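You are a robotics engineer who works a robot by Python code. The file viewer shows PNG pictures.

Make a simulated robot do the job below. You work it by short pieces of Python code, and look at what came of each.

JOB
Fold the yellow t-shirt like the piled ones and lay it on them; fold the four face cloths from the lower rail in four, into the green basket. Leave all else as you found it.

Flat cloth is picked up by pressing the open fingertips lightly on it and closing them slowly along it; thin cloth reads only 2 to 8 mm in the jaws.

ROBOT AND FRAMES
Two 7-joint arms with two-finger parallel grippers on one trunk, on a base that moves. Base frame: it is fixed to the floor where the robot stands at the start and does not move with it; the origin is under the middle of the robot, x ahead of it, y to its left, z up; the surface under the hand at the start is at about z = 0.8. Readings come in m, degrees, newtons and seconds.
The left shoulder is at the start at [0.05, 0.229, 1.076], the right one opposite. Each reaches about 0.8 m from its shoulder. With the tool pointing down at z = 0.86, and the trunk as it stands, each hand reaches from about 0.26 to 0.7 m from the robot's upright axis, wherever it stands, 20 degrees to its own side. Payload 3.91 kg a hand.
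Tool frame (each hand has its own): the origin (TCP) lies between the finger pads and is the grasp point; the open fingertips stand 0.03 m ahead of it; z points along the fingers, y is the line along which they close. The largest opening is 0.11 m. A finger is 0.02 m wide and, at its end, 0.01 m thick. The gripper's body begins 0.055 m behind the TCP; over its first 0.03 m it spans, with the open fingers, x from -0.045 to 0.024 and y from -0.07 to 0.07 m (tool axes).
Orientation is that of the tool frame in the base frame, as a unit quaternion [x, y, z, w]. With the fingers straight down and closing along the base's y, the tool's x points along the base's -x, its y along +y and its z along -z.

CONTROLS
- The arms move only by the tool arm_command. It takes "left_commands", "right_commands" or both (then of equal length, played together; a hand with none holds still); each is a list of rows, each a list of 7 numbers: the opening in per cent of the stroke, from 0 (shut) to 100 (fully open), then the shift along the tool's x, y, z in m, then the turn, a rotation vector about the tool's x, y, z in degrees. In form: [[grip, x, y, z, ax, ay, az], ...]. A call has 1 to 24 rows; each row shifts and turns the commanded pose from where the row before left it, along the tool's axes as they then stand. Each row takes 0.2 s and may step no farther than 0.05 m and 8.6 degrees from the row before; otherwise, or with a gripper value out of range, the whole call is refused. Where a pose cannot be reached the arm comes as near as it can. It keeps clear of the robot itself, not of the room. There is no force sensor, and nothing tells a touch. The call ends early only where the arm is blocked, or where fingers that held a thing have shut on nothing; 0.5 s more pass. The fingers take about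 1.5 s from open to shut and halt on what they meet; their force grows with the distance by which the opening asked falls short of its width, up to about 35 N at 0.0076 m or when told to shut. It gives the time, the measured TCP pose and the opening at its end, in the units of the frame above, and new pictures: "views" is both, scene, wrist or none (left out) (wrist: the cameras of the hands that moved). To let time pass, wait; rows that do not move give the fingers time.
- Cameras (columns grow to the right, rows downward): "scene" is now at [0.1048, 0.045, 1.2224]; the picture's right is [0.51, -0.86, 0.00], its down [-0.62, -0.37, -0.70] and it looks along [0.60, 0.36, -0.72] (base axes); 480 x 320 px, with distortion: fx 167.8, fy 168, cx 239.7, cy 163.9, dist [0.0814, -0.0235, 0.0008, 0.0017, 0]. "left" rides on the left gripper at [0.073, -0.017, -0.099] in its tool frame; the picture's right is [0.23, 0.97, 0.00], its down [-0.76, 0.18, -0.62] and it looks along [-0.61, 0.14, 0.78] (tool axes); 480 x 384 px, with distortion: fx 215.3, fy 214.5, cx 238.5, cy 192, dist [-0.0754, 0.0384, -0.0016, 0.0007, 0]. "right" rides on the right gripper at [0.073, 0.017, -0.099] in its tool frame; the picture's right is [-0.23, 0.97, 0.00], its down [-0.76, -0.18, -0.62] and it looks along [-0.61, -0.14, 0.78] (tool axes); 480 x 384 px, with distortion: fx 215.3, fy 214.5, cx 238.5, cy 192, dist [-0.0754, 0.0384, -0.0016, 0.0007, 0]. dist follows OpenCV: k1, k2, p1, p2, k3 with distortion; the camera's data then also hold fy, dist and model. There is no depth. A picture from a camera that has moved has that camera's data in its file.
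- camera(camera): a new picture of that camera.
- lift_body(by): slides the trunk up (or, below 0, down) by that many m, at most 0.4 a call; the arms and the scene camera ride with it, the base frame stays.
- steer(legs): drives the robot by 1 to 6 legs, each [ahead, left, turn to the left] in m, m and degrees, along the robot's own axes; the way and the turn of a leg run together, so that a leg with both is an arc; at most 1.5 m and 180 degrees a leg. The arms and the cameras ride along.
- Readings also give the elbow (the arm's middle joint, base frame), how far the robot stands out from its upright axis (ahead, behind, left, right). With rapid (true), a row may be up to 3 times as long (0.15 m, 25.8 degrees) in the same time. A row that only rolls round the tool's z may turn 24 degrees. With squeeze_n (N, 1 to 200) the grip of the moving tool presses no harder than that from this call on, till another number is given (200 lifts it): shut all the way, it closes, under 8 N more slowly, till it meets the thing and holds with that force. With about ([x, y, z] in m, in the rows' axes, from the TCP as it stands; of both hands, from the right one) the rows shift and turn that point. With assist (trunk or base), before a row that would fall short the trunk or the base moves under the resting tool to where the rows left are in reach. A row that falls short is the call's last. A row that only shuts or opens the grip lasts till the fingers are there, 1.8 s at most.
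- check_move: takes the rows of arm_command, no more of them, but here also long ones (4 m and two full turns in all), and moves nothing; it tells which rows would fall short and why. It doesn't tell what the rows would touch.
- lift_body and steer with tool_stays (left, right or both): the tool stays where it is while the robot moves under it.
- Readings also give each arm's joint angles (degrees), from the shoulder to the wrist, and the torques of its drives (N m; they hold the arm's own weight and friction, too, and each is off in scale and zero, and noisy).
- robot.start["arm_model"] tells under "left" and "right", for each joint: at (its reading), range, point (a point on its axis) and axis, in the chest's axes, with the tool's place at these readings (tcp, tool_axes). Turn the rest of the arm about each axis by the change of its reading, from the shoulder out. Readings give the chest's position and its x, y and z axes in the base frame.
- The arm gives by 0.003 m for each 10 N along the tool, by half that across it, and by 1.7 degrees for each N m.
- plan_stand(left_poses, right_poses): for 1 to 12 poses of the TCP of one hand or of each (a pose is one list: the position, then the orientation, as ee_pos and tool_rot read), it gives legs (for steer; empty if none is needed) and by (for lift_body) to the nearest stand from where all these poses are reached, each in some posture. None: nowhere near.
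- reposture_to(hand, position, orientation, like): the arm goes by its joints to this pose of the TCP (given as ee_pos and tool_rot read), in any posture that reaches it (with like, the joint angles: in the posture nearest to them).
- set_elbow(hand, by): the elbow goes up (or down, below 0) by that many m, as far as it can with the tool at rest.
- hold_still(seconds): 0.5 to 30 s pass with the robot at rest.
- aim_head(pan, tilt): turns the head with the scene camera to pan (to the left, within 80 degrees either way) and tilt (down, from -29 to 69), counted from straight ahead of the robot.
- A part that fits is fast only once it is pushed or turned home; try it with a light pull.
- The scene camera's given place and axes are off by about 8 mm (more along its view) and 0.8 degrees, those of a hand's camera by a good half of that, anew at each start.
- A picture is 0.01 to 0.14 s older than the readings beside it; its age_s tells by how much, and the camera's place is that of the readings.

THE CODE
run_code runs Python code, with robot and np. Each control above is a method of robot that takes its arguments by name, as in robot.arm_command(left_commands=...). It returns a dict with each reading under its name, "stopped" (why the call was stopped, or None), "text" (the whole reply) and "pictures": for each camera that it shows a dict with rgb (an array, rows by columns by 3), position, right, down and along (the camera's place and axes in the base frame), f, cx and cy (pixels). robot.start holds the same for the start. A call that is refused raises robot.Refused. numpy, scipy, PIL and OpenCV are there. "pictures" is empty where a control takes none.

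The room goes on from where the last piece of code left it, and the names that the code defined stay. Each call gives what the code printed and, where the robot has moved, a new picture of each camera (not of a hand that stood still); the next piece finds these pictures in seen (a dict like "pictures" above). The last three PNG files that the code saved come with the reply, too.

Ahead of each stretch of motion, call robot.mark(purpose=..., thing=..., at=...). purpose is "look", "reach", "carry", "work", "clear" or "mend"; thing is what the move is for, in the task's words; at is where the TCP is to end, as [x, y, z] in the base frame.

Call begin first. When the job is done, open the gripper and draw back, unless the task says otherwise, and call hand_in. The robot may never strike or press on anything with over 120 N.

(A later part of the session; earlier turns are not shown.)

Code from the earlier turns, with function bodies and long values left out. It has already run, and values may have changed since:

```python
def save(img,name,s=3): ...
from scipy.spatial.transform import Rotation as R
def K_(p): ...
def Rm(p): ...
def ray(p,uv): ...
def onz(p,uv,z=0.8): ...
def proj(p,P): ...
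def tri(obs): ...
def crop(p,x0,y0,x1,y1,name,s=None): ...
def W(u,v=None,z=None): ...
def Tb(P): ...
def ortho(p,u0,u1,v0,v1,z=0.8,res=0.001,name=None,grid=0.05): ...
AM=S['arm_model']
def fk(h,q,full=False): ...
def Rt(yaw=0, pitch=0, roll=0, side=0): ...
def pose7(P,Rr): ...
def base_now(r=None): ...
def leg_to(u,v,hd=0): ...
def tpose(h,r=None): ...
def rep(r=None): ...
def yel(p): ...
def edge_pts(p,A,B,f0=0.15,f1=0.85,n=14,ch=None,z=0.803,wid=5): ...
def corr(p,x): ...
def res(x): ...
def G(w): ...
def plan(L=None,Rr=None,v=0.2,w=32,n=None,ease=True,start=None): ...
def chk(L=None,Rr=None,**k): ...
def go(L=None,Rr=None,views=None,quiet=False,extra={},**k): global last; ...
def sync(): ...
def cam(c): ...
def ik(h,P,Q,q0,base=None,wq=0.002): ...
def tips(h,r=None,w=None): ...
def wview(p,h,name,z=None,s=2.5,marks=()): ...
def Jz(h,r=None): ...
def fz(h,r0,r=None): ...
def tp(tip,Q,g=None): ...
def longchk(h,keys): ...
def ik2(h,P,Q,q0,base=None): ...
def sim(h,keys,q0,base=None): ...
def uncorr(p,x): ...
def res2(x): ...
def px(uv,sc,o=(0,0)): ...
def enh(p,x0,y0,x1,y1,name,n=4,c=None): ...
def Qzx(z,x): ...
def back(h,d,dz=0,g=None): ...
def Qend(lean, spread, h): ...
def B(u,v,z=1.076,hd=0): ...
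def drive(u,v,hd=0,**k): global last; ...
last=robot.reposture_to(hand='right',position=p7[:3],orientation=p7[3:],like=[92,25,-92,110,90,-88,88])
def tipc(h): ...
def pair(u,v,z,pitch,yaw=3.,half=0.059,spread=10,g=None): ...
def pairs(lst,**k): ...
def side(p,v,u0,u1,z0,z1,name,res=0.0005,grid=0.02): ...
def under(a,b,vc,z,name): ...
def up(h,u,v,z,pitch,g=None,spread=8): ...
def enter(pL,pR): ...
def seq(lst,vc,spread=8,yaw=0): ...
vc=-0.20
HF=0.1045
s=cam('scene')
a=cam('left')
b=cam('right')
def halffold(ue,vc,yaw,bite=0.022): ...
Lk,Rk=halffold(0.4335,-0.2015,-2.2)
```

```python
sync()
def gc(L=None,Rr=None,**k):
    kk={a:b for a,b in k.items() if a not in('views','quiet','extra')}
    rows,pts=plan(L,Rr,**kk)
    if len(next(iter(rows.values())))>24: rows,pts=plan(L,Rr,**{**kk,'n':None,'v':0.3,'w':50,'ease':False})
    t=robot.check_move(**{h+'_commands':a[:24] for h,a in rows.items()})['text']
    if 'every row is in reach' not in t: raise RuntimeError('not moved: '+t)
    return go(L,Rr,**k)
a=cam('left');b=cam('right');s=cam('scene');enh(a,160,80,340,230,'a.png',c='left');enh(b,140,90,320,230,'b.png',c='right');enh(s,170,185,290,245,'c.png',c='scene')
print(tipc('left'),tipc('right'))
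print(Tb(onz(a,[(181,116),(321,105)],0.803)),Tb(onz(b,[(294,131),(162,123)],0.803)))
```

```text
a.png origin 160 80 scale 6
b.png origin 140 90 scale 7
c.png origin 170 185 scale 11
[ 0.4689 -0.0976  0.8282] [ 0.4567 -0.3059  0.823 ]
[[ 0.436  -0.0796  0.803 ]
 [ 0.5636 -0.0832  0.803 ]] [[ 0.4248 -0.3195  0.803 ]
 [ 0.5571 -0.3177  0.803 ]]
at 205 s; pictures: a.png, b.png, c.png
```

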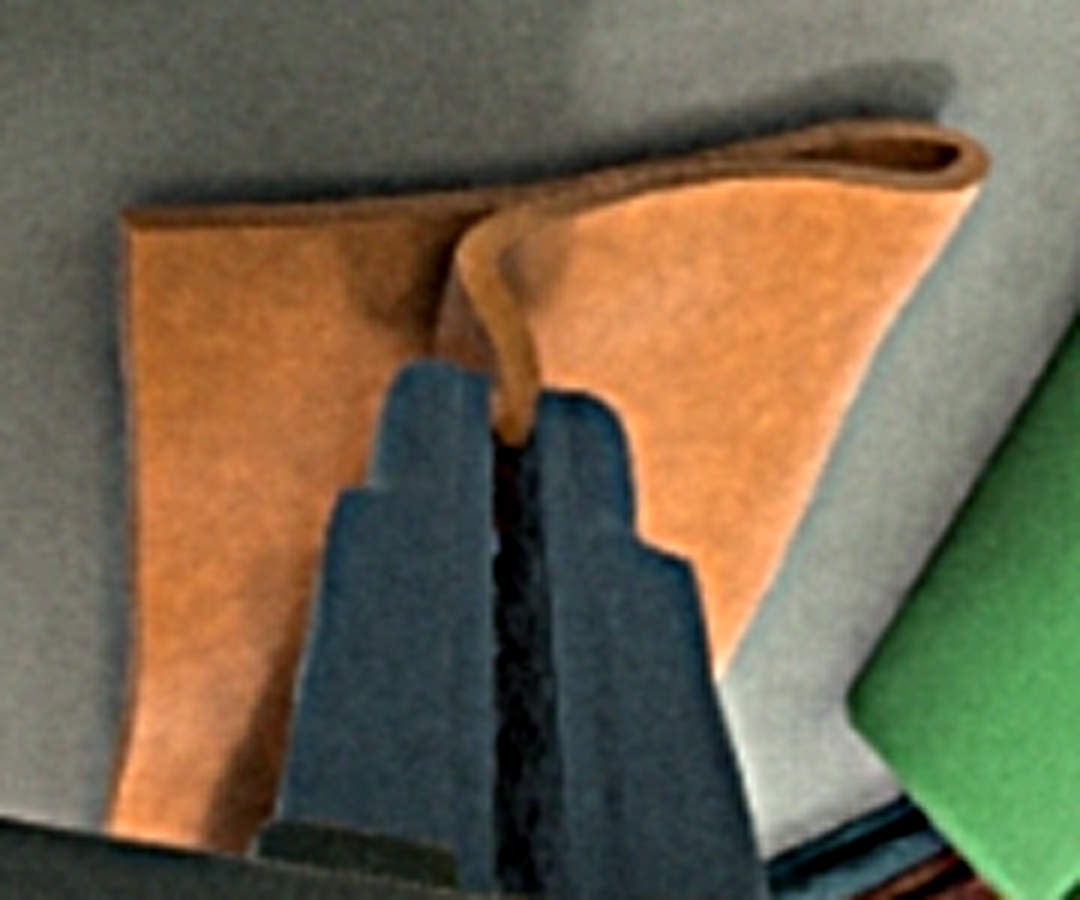

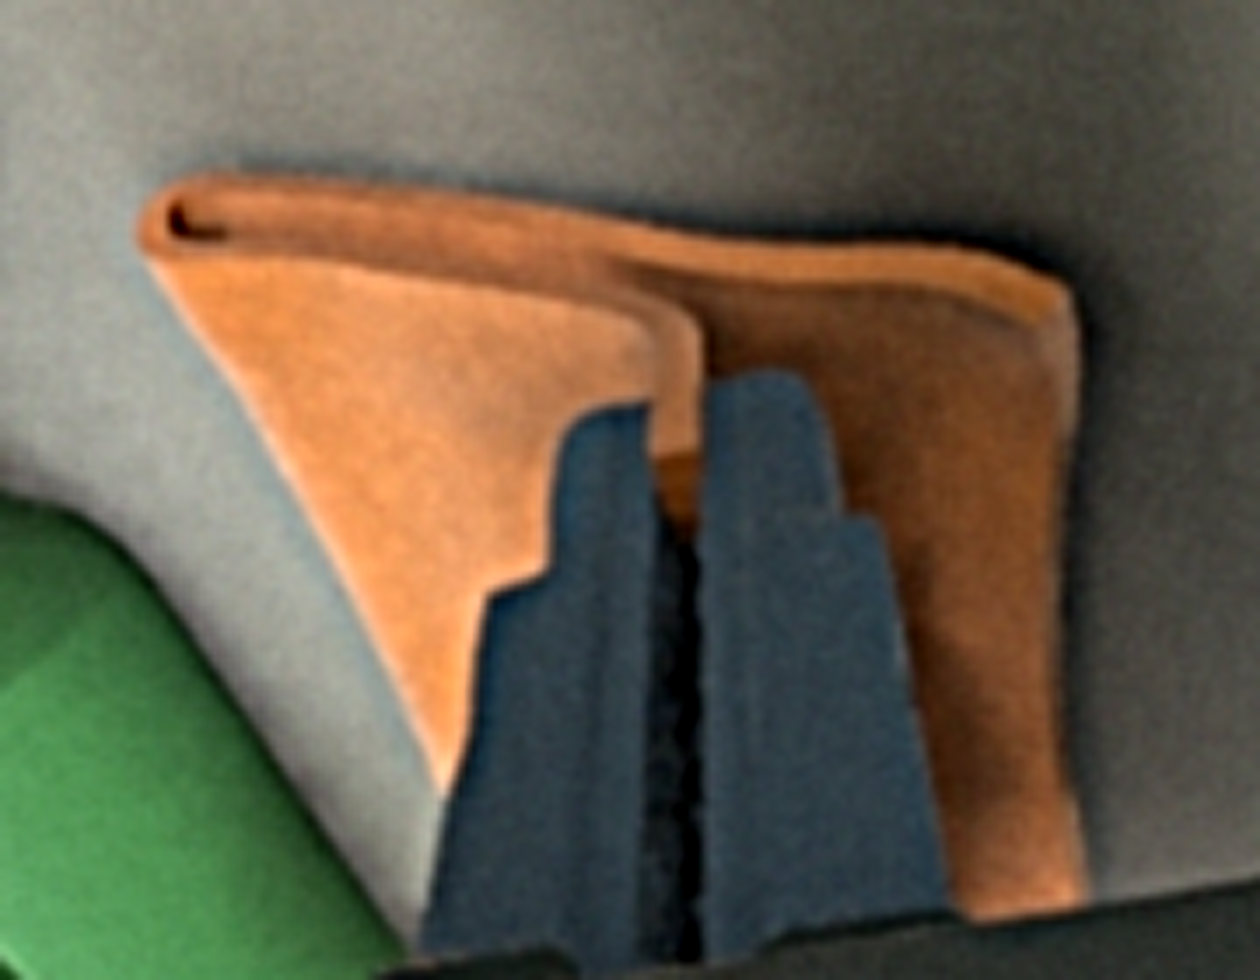

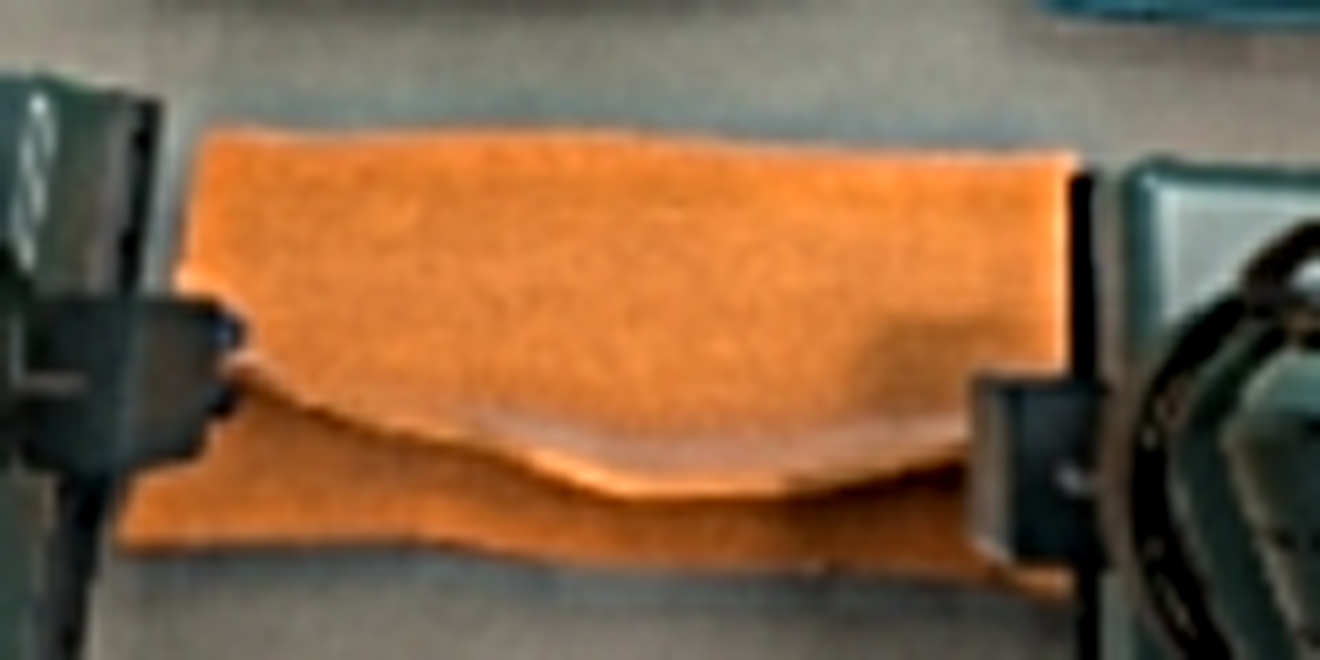

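```python
import inspect
print(rep())
s=cam('scene'); l=cam('left'); r=cam('right')
from PIL import Image
Image.fromarray(s['rgb']).resize((960,640),Image.LANCZOS).save('s.png')
Image.fromarray(np.hstack([l['rgb'],r['rgb']])).resize((1440,576),Image.LANCZOS).save('w.png')
```

```text
t 205.0 stopped None base (array([ 0.0901, -0.2389,  1.0763]), np.float64(-0.13389884257258444))
left [ 0.453  -0.0927  0.8532] z [ 0.53 -0.16 -0.83] x [ 0.12  0.99 -0.12] gap 0.0033 
   q [100.1, 52.4, -118.3, 143.9, 41.6, -67.7, 9.4] elb [0.343 0.225 1.102] 
   tq [9.26, -0.87, 4.85, 0.1, -0.5, -0.06, -0.13]
right [ 0.44   -0.3095  0.8477] z [ 0.56  0.12 -0.82] x [ 0.04 -0.99 -0.12] gap 0.0027 
   q [83.6, 33.1, -102.6, 139.7, 39.7, -88.3, 20.1] elb [ 0.408 -0.622  1.042] 
   tq [10.41, 0.9, 4.9, 1.99, -0.76, -0.19, 0.06]
None
at 205 s; pictures: s.png, w.png
```

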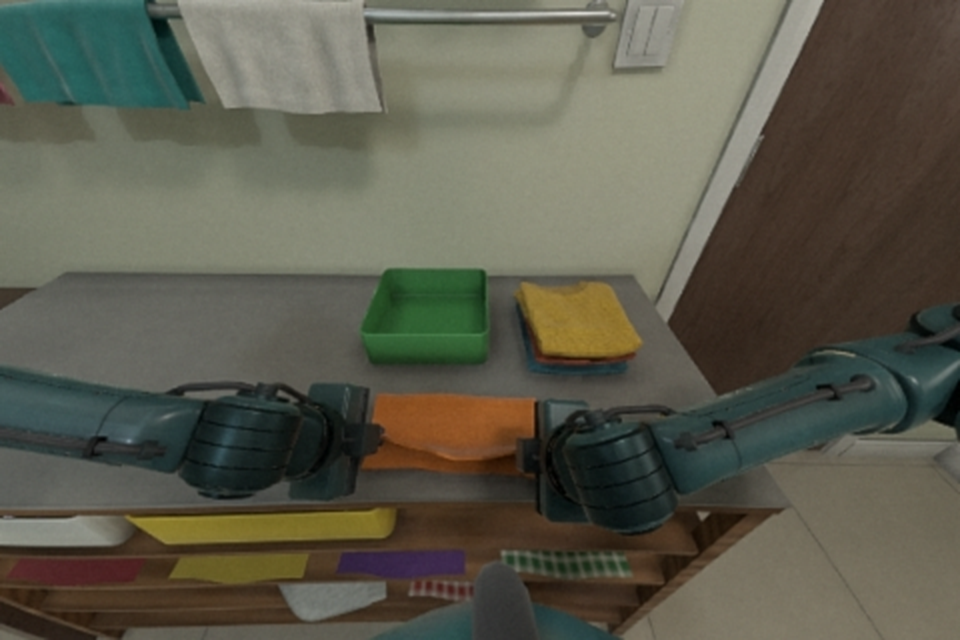

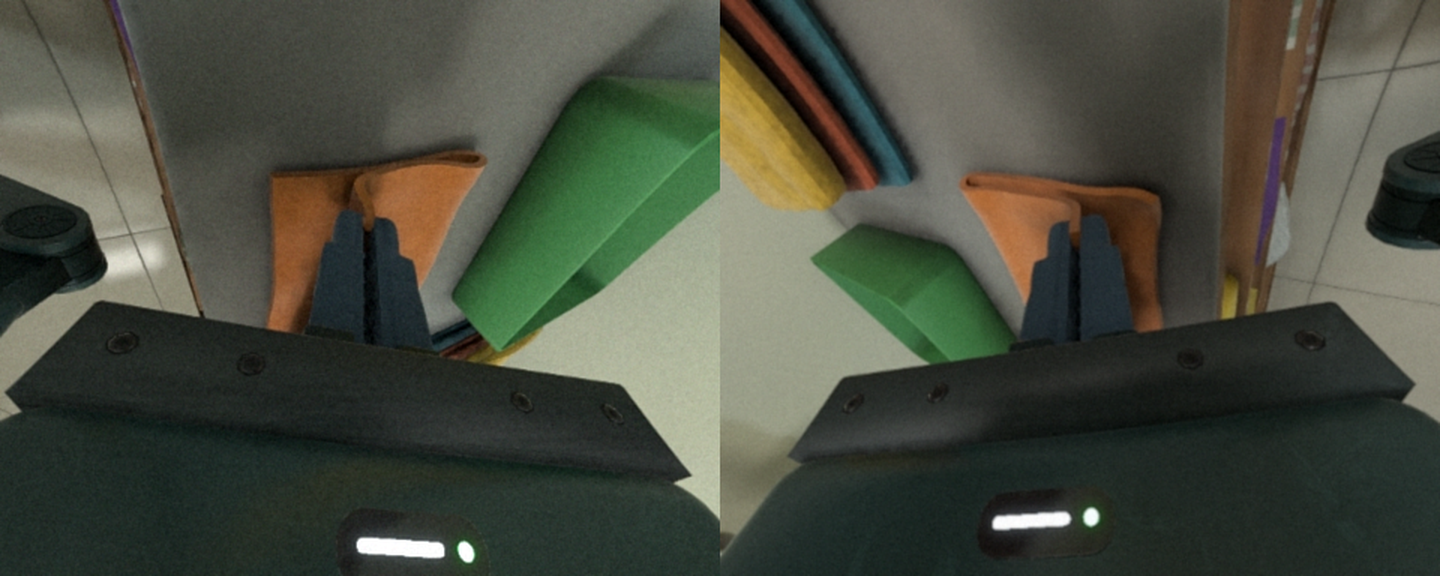

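```python
sync()
def two(pL,pR,pitch,yaw=0,g=None,spread=8):
    Rz=R.from_euler('z',yaw,degrees=True);Ry=R.from_euler('y',-pitch,degrees=True)
    return tp(pL,Rz*Ry*Rt(side=-spread,roll=90),g),tp(pR,Rz*Ry*Rt(side=spread,roll=-90),g)
a,b=two((0.449,-0.097,0.814),(0.439,-0.306,0.814),25,yaw=-2.2)
chk([a],[b],v=0.05,w=20)
robot.mark(purpose='work',thing='orange face cloth',at=list(W(0.44,-0.2,0.84)))
gc([a],[b],v=0.05,w=20)
print(tips('left'),tips('right'))
s=cam('scene'); l=cam('left'); r=cam('right')
Image.fromarray(np.hstack([l['rgb'],r['rgb']])).resize((1440,576),Image.LANCZOS).save('w.png')
ortho(s,0.38,0.62,-0.38,-0.02,z=0.805,res=0.0004,name='o.png',grid=0.02);
```

```text
4 rows; every row is in reach
left N 4 err [ 0.3 -0.3 -0.5] 0.5 gap 0.0033
right N 4 err [ 0.6 -1.  -0.2] 0.5 gap 0.0027
[[ 0.4471 -0.107   0.8141]
 [ 0.4489 -0.0872  0.8116]
 [ 0.4501 -0.1071  0.8155]
 [ 0.4519 -0.0873  0.813 ]] [[ 0.4407 -0.2973  0.8156]
 [ 0.4412 -0.3172  0.8132]
 [ 0.4383 -0.2972  0.8144]
 [ 0.4387 -0.3171  0.812 ]]
at 206 s; pictures: scene, right, left, w.png, o.png
```

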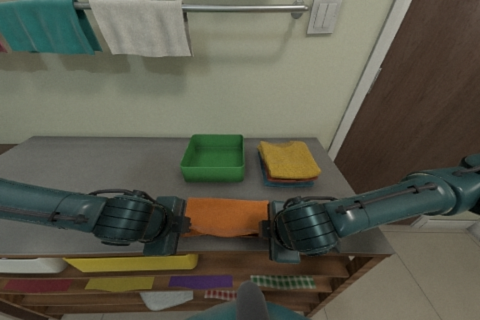

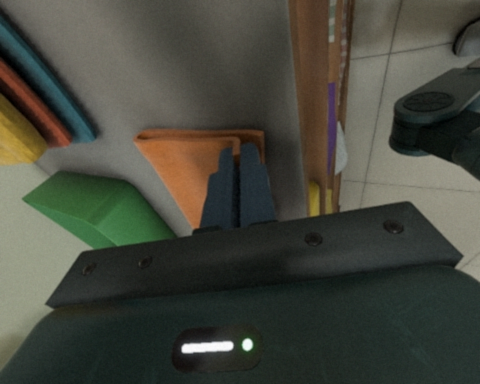

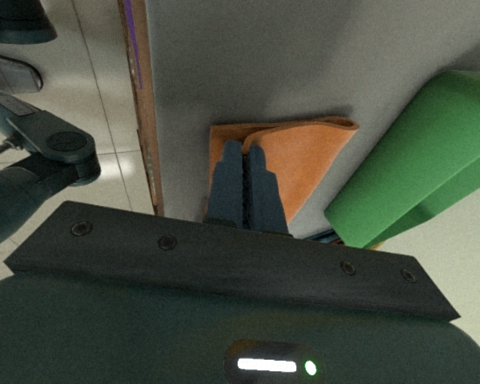

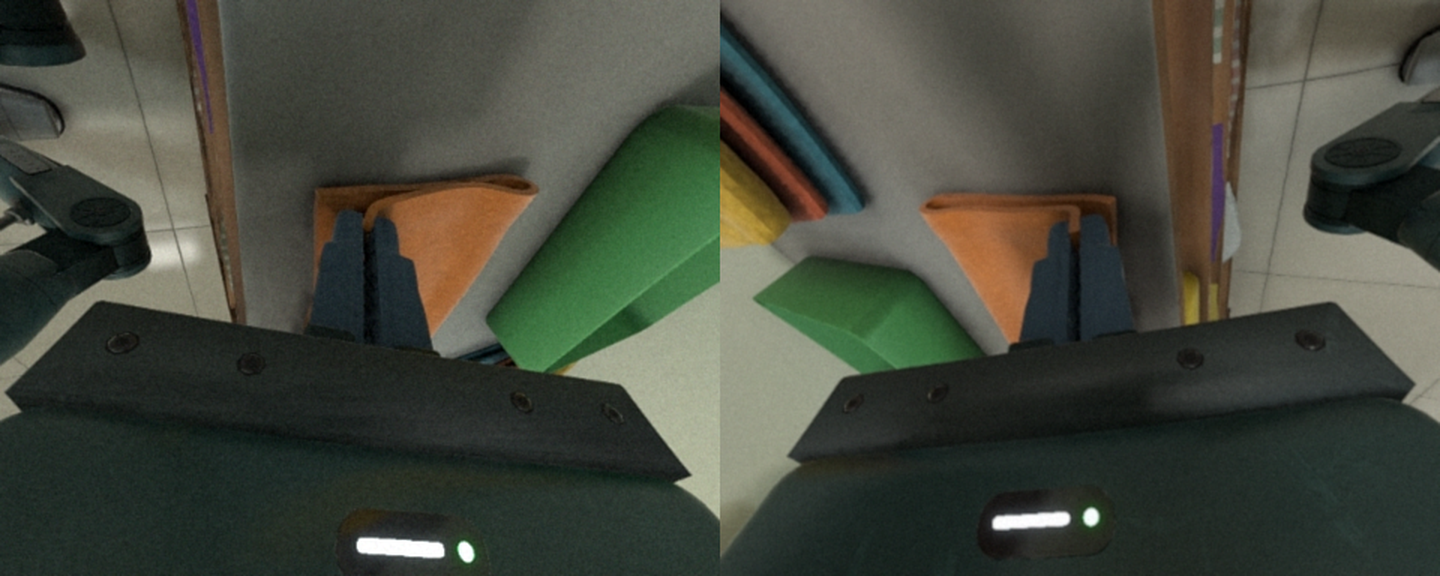

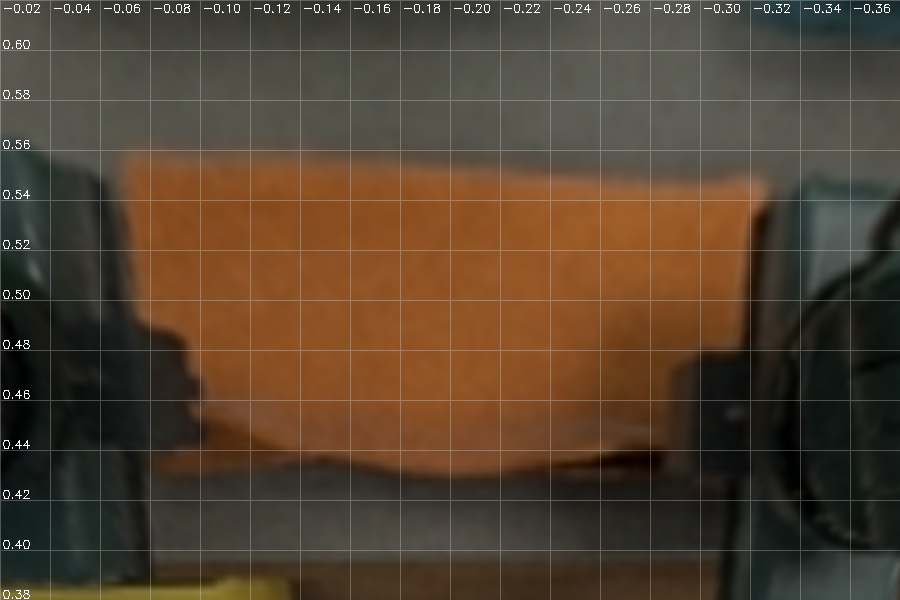

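```python
g=G(0.015)
Lk=[back('left',0.004,0,g),back('left',0.035,0.004,g),tp((0.45,0.0,0.895),Rt(0,12,55,-6),G(0.03)),tp((0.48,0.15,0.92),Rt(-2,5,0,-8),G(0.04))]
Rk=[back('right',0.004,0,g),back('right',0.035,0.004,g),tp((0.45,-0.23,0.885),Rt(0,12,-55,6),G(0.03)),tp((0.494,-0.088,0.86),Rt(-2,0,0,0),G(0.034))]
chk(Lk[1:],Rk[1:],v=0.2,w=60)
q=sim('right',Rk[1:],np.array(last['right_joint angles'])) if 'right_joint angles' in last else print([k for k in last.keys()])
q=sim('left',Lk[1:],np.array(last['left_joint angles']))
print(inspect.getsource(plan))
```

```text
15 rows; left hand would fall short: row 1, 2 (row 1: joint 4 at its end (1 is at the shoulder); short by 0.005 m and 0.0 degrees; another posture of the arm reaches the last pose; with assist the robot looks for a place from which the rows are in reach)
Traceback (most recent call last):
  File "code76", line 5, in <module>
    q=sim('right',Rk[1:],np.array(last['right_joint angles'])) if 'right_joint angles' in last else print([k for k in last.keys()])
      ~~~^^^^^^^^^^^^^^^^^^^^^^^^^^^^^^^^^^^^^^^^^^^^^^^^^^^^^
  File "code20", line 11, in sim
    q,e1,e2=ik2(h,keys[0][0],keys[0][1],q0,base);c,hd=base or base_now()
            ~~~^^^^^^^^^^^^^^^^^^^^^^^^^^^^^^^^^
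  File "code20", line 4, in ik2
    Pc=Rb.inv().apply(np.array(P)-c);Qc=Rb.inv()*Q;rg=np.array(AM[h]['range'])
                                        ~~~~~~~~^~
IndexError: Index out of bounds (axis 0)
at 206 s; pictures: scene
```

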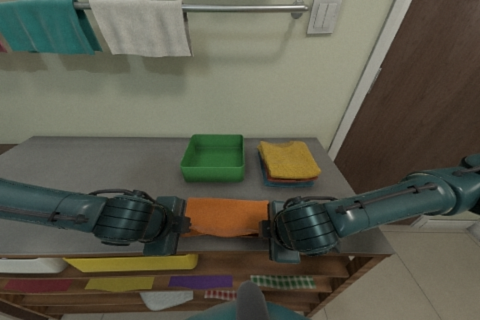

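```python
a0,b0=two((0.447,-0.097,0.817),(0.437,-0.306,0.817),24,yaw=-2.2,g=g)
a1,b1=two((0.441,-0.094,0.848),(0.430,-0.308,0.848),16,yaw=-2.2,g=g)
Lk=[a1,tp((0.45,0.0,0.895),Rt(0,8,55,-6),G(0.03)),tp((0.48,0.15,0.92),Rt(-2,5,0,-8),G(0.04))]
Rk=[b1,tp((0.45,-0.23,0.885),Rt(0,8,-55,6),G(0.03)),tp((0.494,-0.088,0.86),Rt(-2,0,0,0),G(0.034))]
chk([a0]+Lk,[b0]+Rk,v=0.2,w=60)
q=sim('right',Rk,np.array(last['right_joint angles']))
q=sim('left',Lk,np.array(last['left_joint angles']))
print(AM['left']['range'],AM['right']['range'])
```

```text
15 rows; every row is in reach
   [ 0.422 -0.312  0.877] [ 87  36 -92 136  68 -85  12] err 0 0 elb [ 0.4  -0.63  1.06]
   [ 0.446 -0.233  0.915] [ 88  19 -84 117  83 -91  42] err 0 0 elb [ 0.44 -0.55  1.07]
   [ 0.494 -0.088  0.89 ] [ 86 -12 -85  71  85 -94  85] err 0 0 elb [ 0.44 -0.38  1.06]
   [ 0.433 -0.09   0.877] [ 107   53 -113  140   74  -67   -4] err 0 0 elb [0.33 0.23 1.13]
   [0.446 0.003 0.925] [ 115   70 -110  132   95  -78    7] err 0 0 elb [0.25 0.27 1.12]
   [0.478 0.154 0.95 ] [ 119   84 -110  111  101  -90   25] err 0 0 elb [0.19 0.3  1.09]
[[-66.0, 170.0], [-23.0, 147.0], [-147.0, 147.0], [2.0, 144.0], [-164.0, 164.0], [-115.0, 115.0], [-172.0, 172.0]] [[-66.0, 170.0], [-23.0, 147.0], [-147.0, 147.0], [2.0, 144.0], [-164.0, 164.0], [-115.0, 115.0], [-172.0, 172.0]]
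at 206 s; pictures: scene
```

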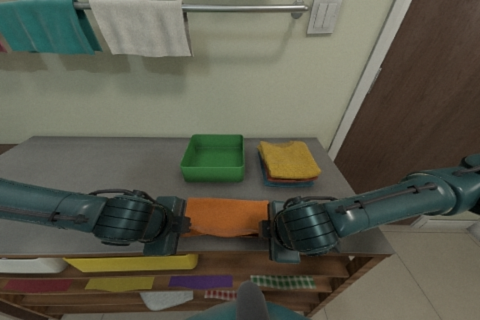

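```python
robot.mark(purpose='clear',thing='orange face cloth',at=list(W(0.43,-0.308,0.877)))
go([(None,None,g)],[(None,None,g)],n=1,ease=False,quiet=True)
robot.mark(purpose='reach',thing='orange face cloth',at=list(W(0.494,-0.088,0.89)))
gc(Lk,Rk,v=0.18,w=60)
s=cam('scene'); l=cam('left'); r=cam('right')
wview(r,'right','w.png',z=0.803)
ortho(r,0.40,0.60,-0.36,-0.02,z=0.805,res=0.0004,name='o.png',grid=0.02);
ortho(s,0.40,0.60,-0.36,-0.02,z=0.805,res=0.0004,name='o2.png',grid=0.02);
```

```text
left N 15 err [-1.7 -0.1 -0.2] 0.1 gap 0.0384
right N 15 err [-0.2 -1.2 -0.5] 0.4 gap 0.033
at 210 s; pictures: scene, right, left, w.png, o.png, o2.png
```

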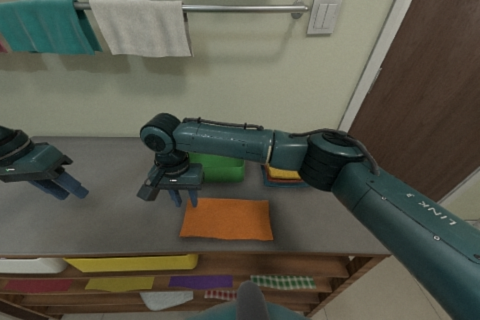

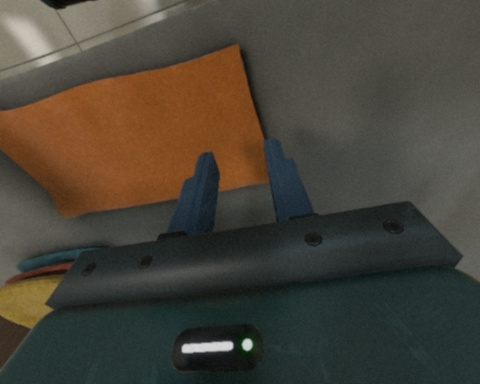

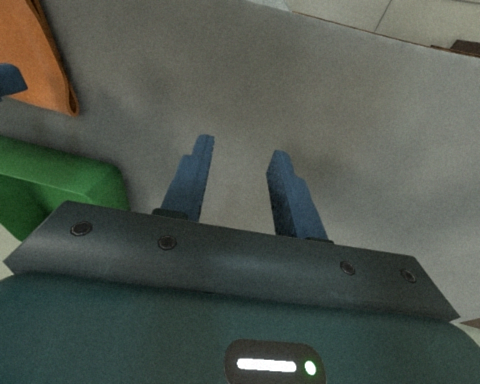

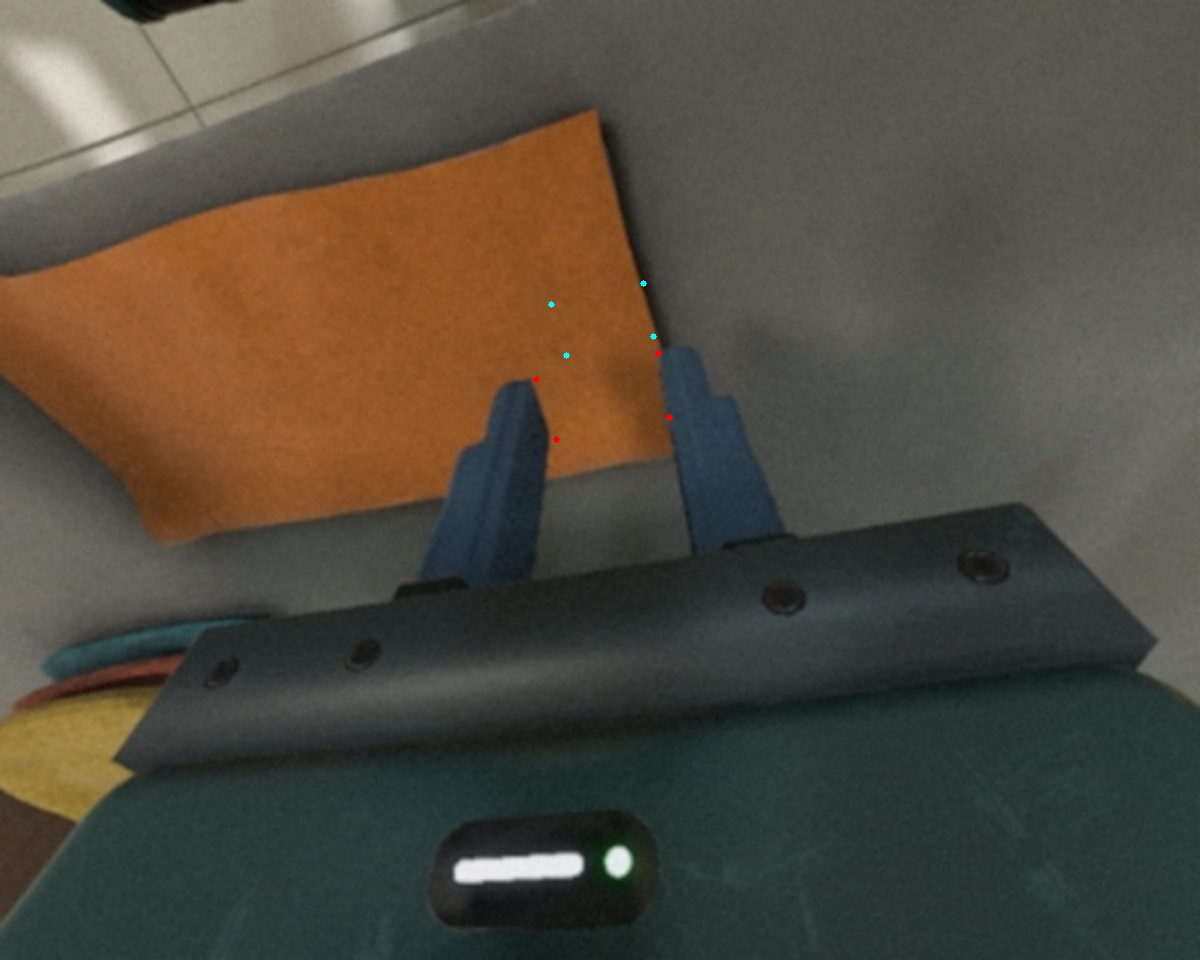

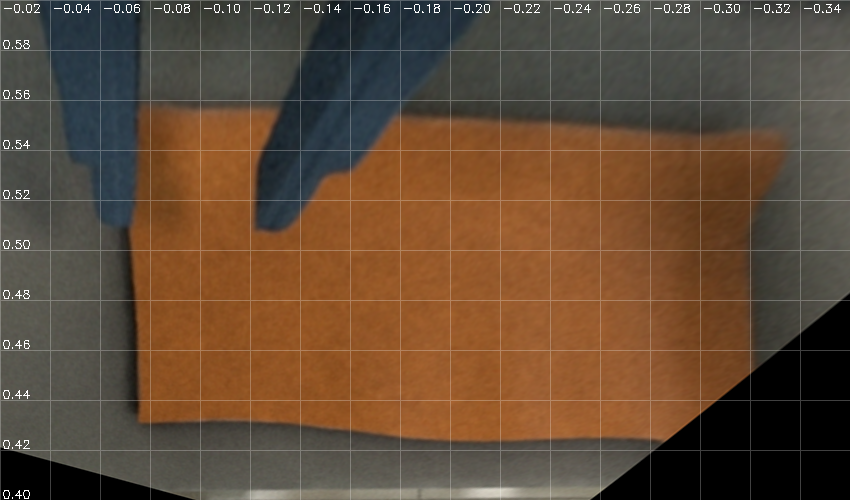

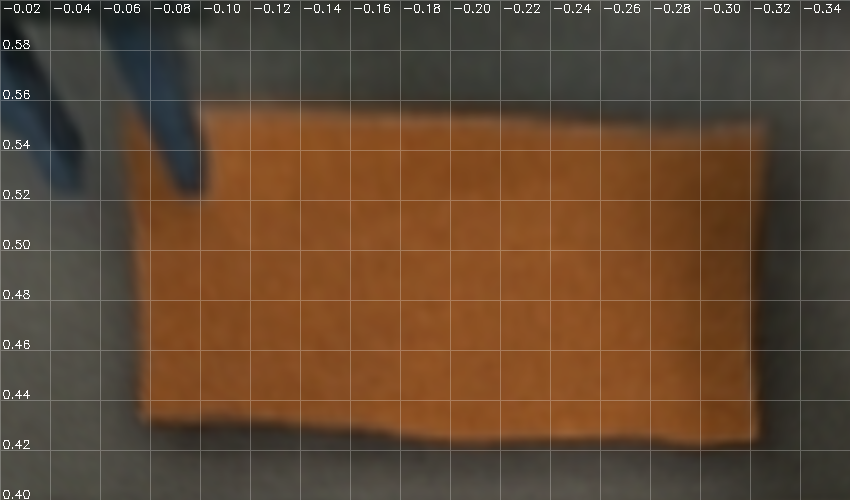

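```python
r0=last
Qp=Rt(-2,0,0,-8)
robot.mark(purpose='reach',thing='orange face cloth',at=list(W(0.492,-0.081,0.831)))
gc(None,[tp((0.492,-0.084,0.82),Qp,G(0.033)),tp((0.492,-0.084,0.8015),Qp,G(0.033))],v=0.07,w=20)
print(tips('right'),fz('right',r0))
r=cam('right');l=cam('left')
wview(r,'right','w.png',z=0.80)
Image.fromarray(l['rgb'][:200,:200]).resize((800,800),Image.LANCZOS).save('l.png')
```

```text
right N 6 err [ 0.9 -1.2  0.6] 0.4 gap 0.033
[[ 0.5023 -0.102   0.8045]
 [ 0.4824 -0.1014  0.8045]
 [ 0.5034 -0.0694  0.7997]
 [ 0.4834 -0.0687  0.7997]] [-0.5197  0.2003  4.1274]
at 212 s; pictures: scene, right, w.png, l.png
```

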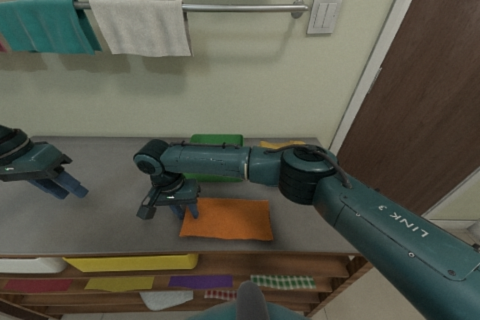

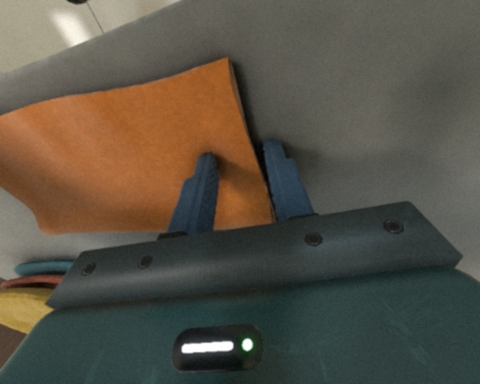

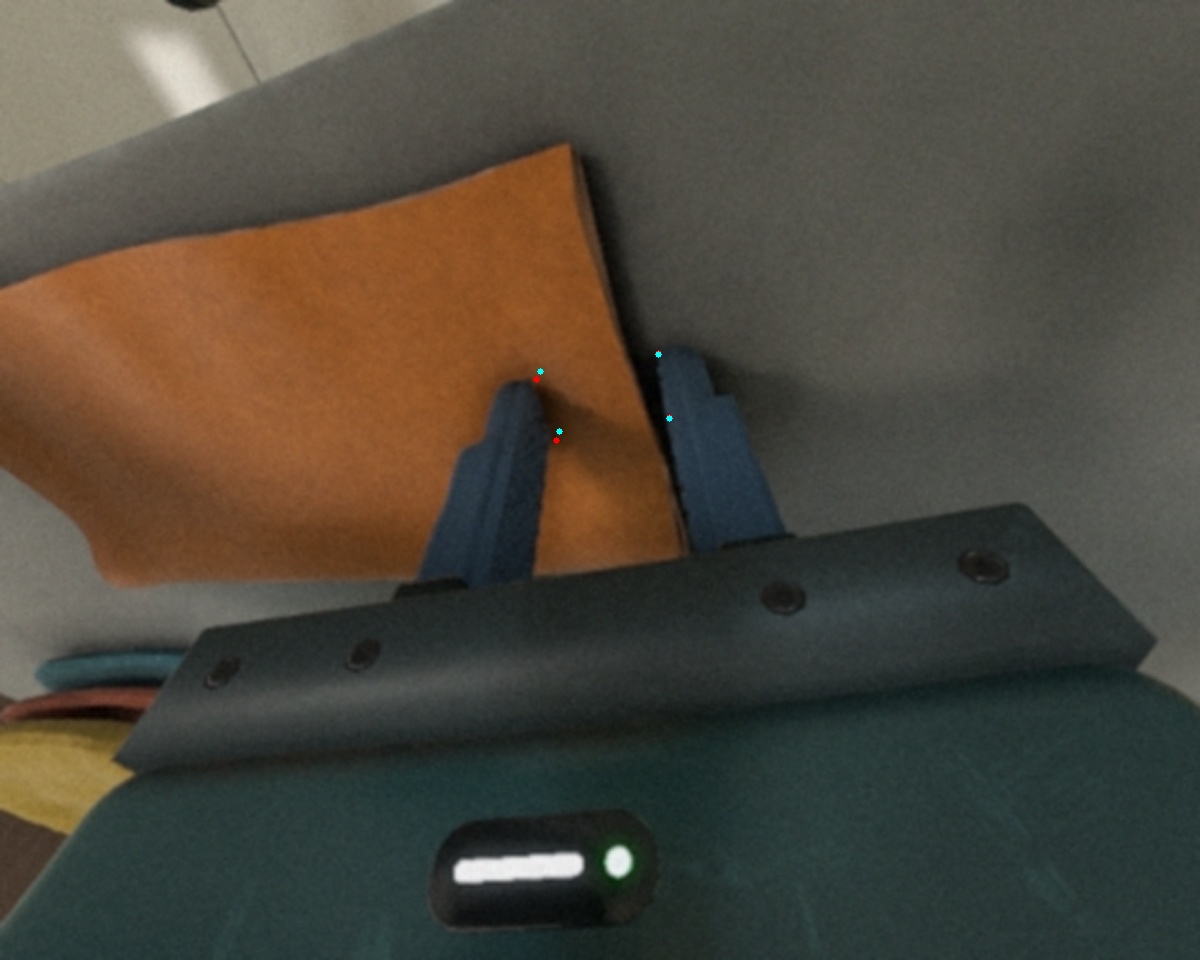

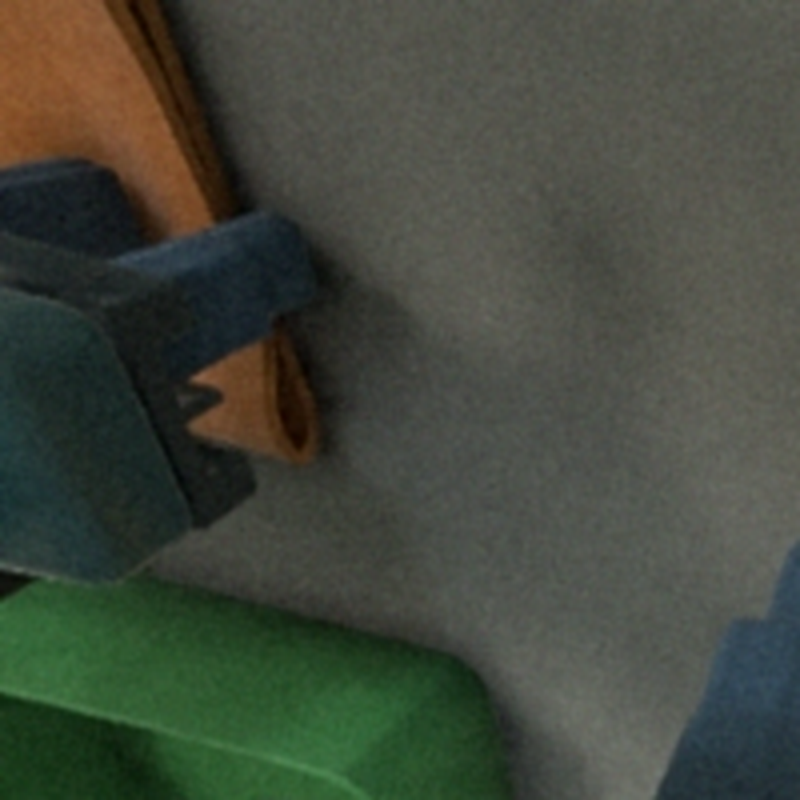

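```python
gc(None,[tp((0.492,-0.0925,0.7990),Qp,G(0.006))],n=8,ease=False)
go(None,[(None,None,0)],n=1,ease=False)
print(tips('right'),fz('right',r0))
r=cam('right');l=cam('left')
wview(r,'right','w.png',z=0.80)
Image.fromarray(l['rgb'][:200,:200]).resize((800,800),Image.LANCZOS).save('l.png')
```

```text
right N 8 err [0.9 1.3 3.3] 0.2 gap 0.0105
right N 1 err [0.8 0.7 3.5] 0.4 gap 0.009
[[ 0.5028 -0.0966  0.8032]
 [ 0.4829 -0.096   0.8031]
 [ 0.5031 -0.0877  0.8019]
 [ 0.4832 -0.0871  0.8018]] [ 1.1151  4.5078 10.0592]
at 214 s; pictures: scene, right, w.png, l.png
```

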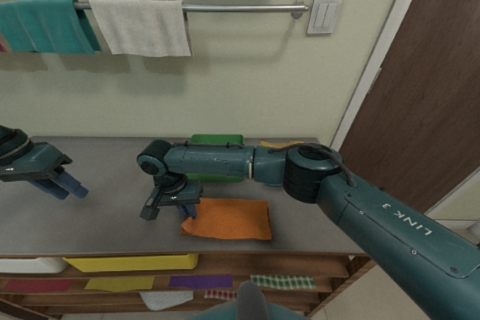

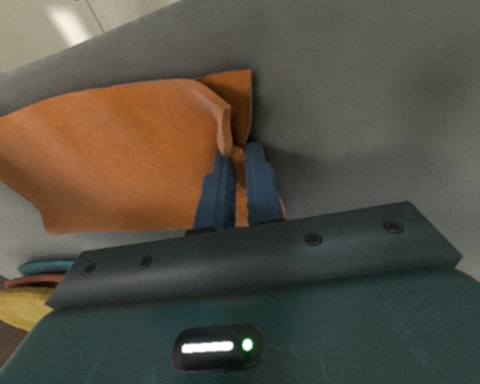

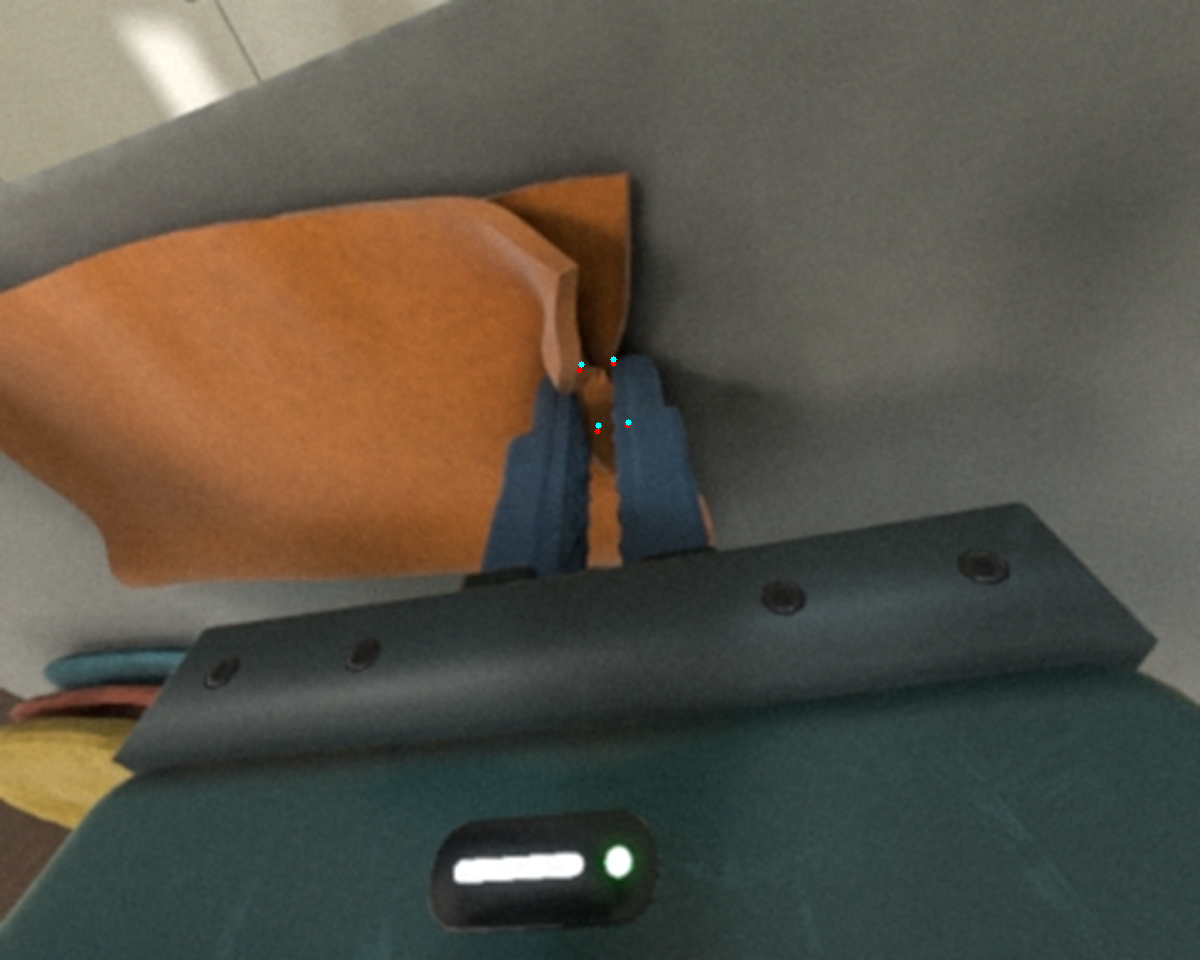

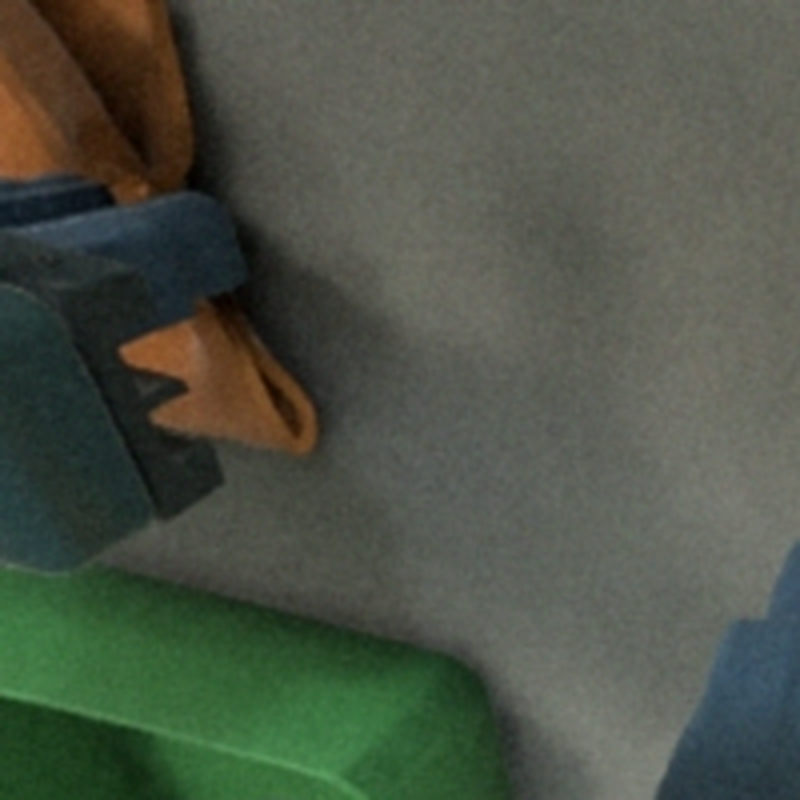

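```python
def arcv(pts,yaw,u0,v0):
    return [tp((u0-np.tan(np.radians(yaw))*(v-v0),v,z),Rt(yaw,0,0,sd)) for v,z,sd in pts]
K=arcv([(-0.100,0.828,-5),(-0.127,0.868,2),(-0.187,0.890,14),(-0.245,0.874,26),(-0.272,0.852,31)],-2,0.492,-0.092)
print([np.round(k[0],3) for k in K])
robot.mark(purpose='work',thing='orange face cloth',at=list(W(0.485,-0.31,0.845)))
gc(None,K,v=0.11,w=30)
r=cam('right');l=cam('left');s=cam('scene')
wview(r,'right','w.png',z=0.806)
ortho(s,0.40,0.60,-0.36,-0.10,z=0.805,res=0.0003,name='o2.png',grid=0.02);
```

```text
[array([ 0.492, -0.097,  0.858]), array([ 0.491, -0.128,  0.898]), array([ 0.488, -0.194,  0.919]), array([ 0.486, -0.258,  0.901]), array([ 0.485, -0.287,  0.878])]
right N 14 err [ 0.3 -1.  -0.1] 0.4 gap 0.0093
at 218 s; pictures: scene, right, w.png, o2.png
```

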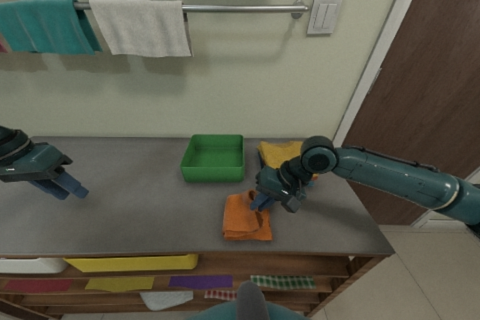

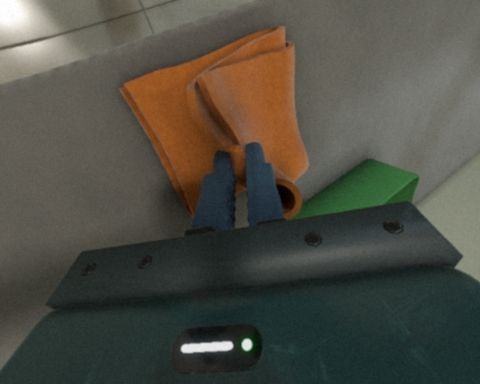

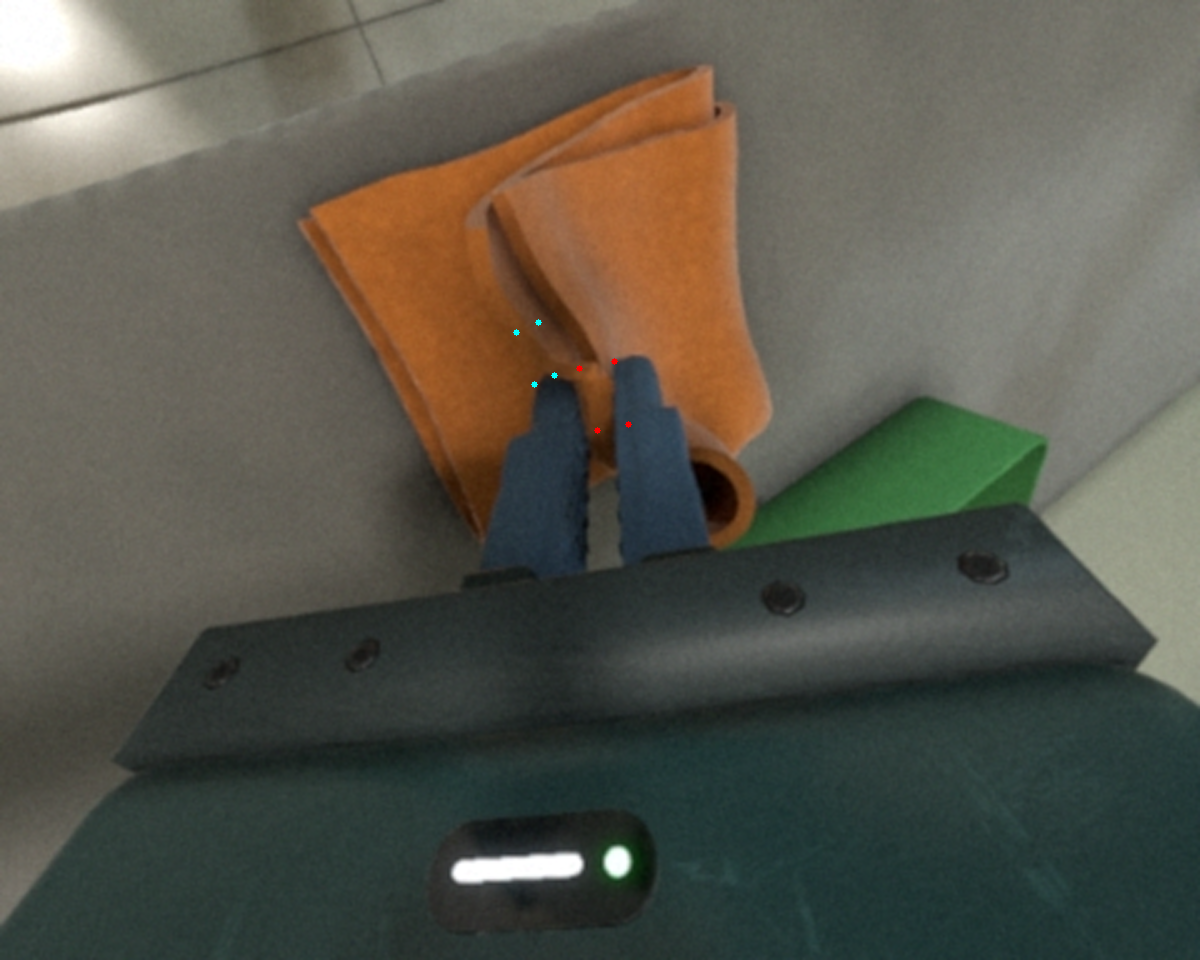

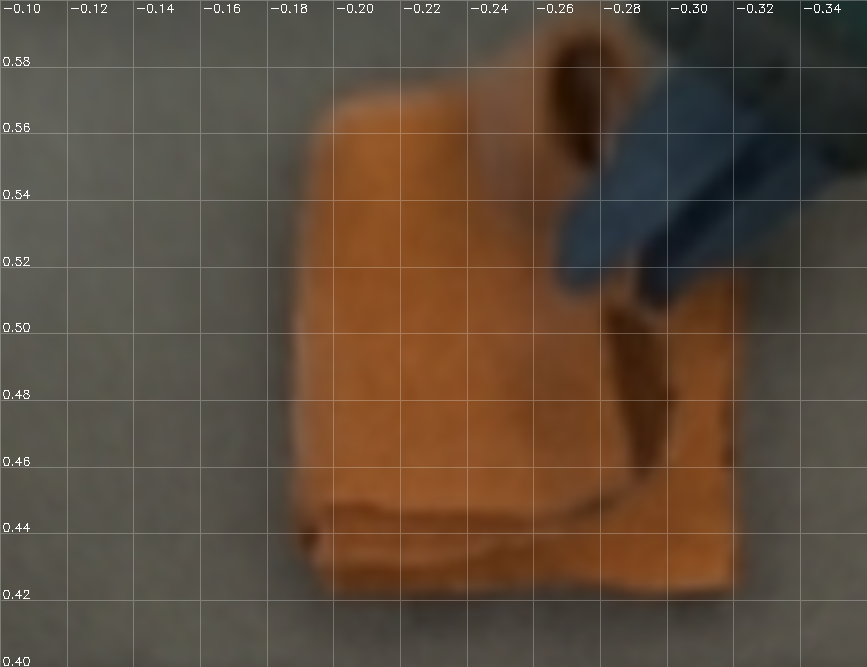

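```python
gc(None,[tp((0.483,-0.290,0.835),Rt(-2,0,0,34)),tp((0.482,-0.300,0.821),Rt(-2,0,0,36))],v=0.06,w=20)
r=cam('right');l=cam('left');s=cam('scene')
wview(r,'right','w.png',z=0.806)
ortho(s,0.40,0.60,-0.36,-0.10,z=0.81,res=0.0003,name='o2.png',grid=0.02);
```

```text
right N 6 err [-0.2 -0.9  0.7] 0.4 gap 0.0093
at 220 s; pictures: scene, right, w.png, o2.png
```

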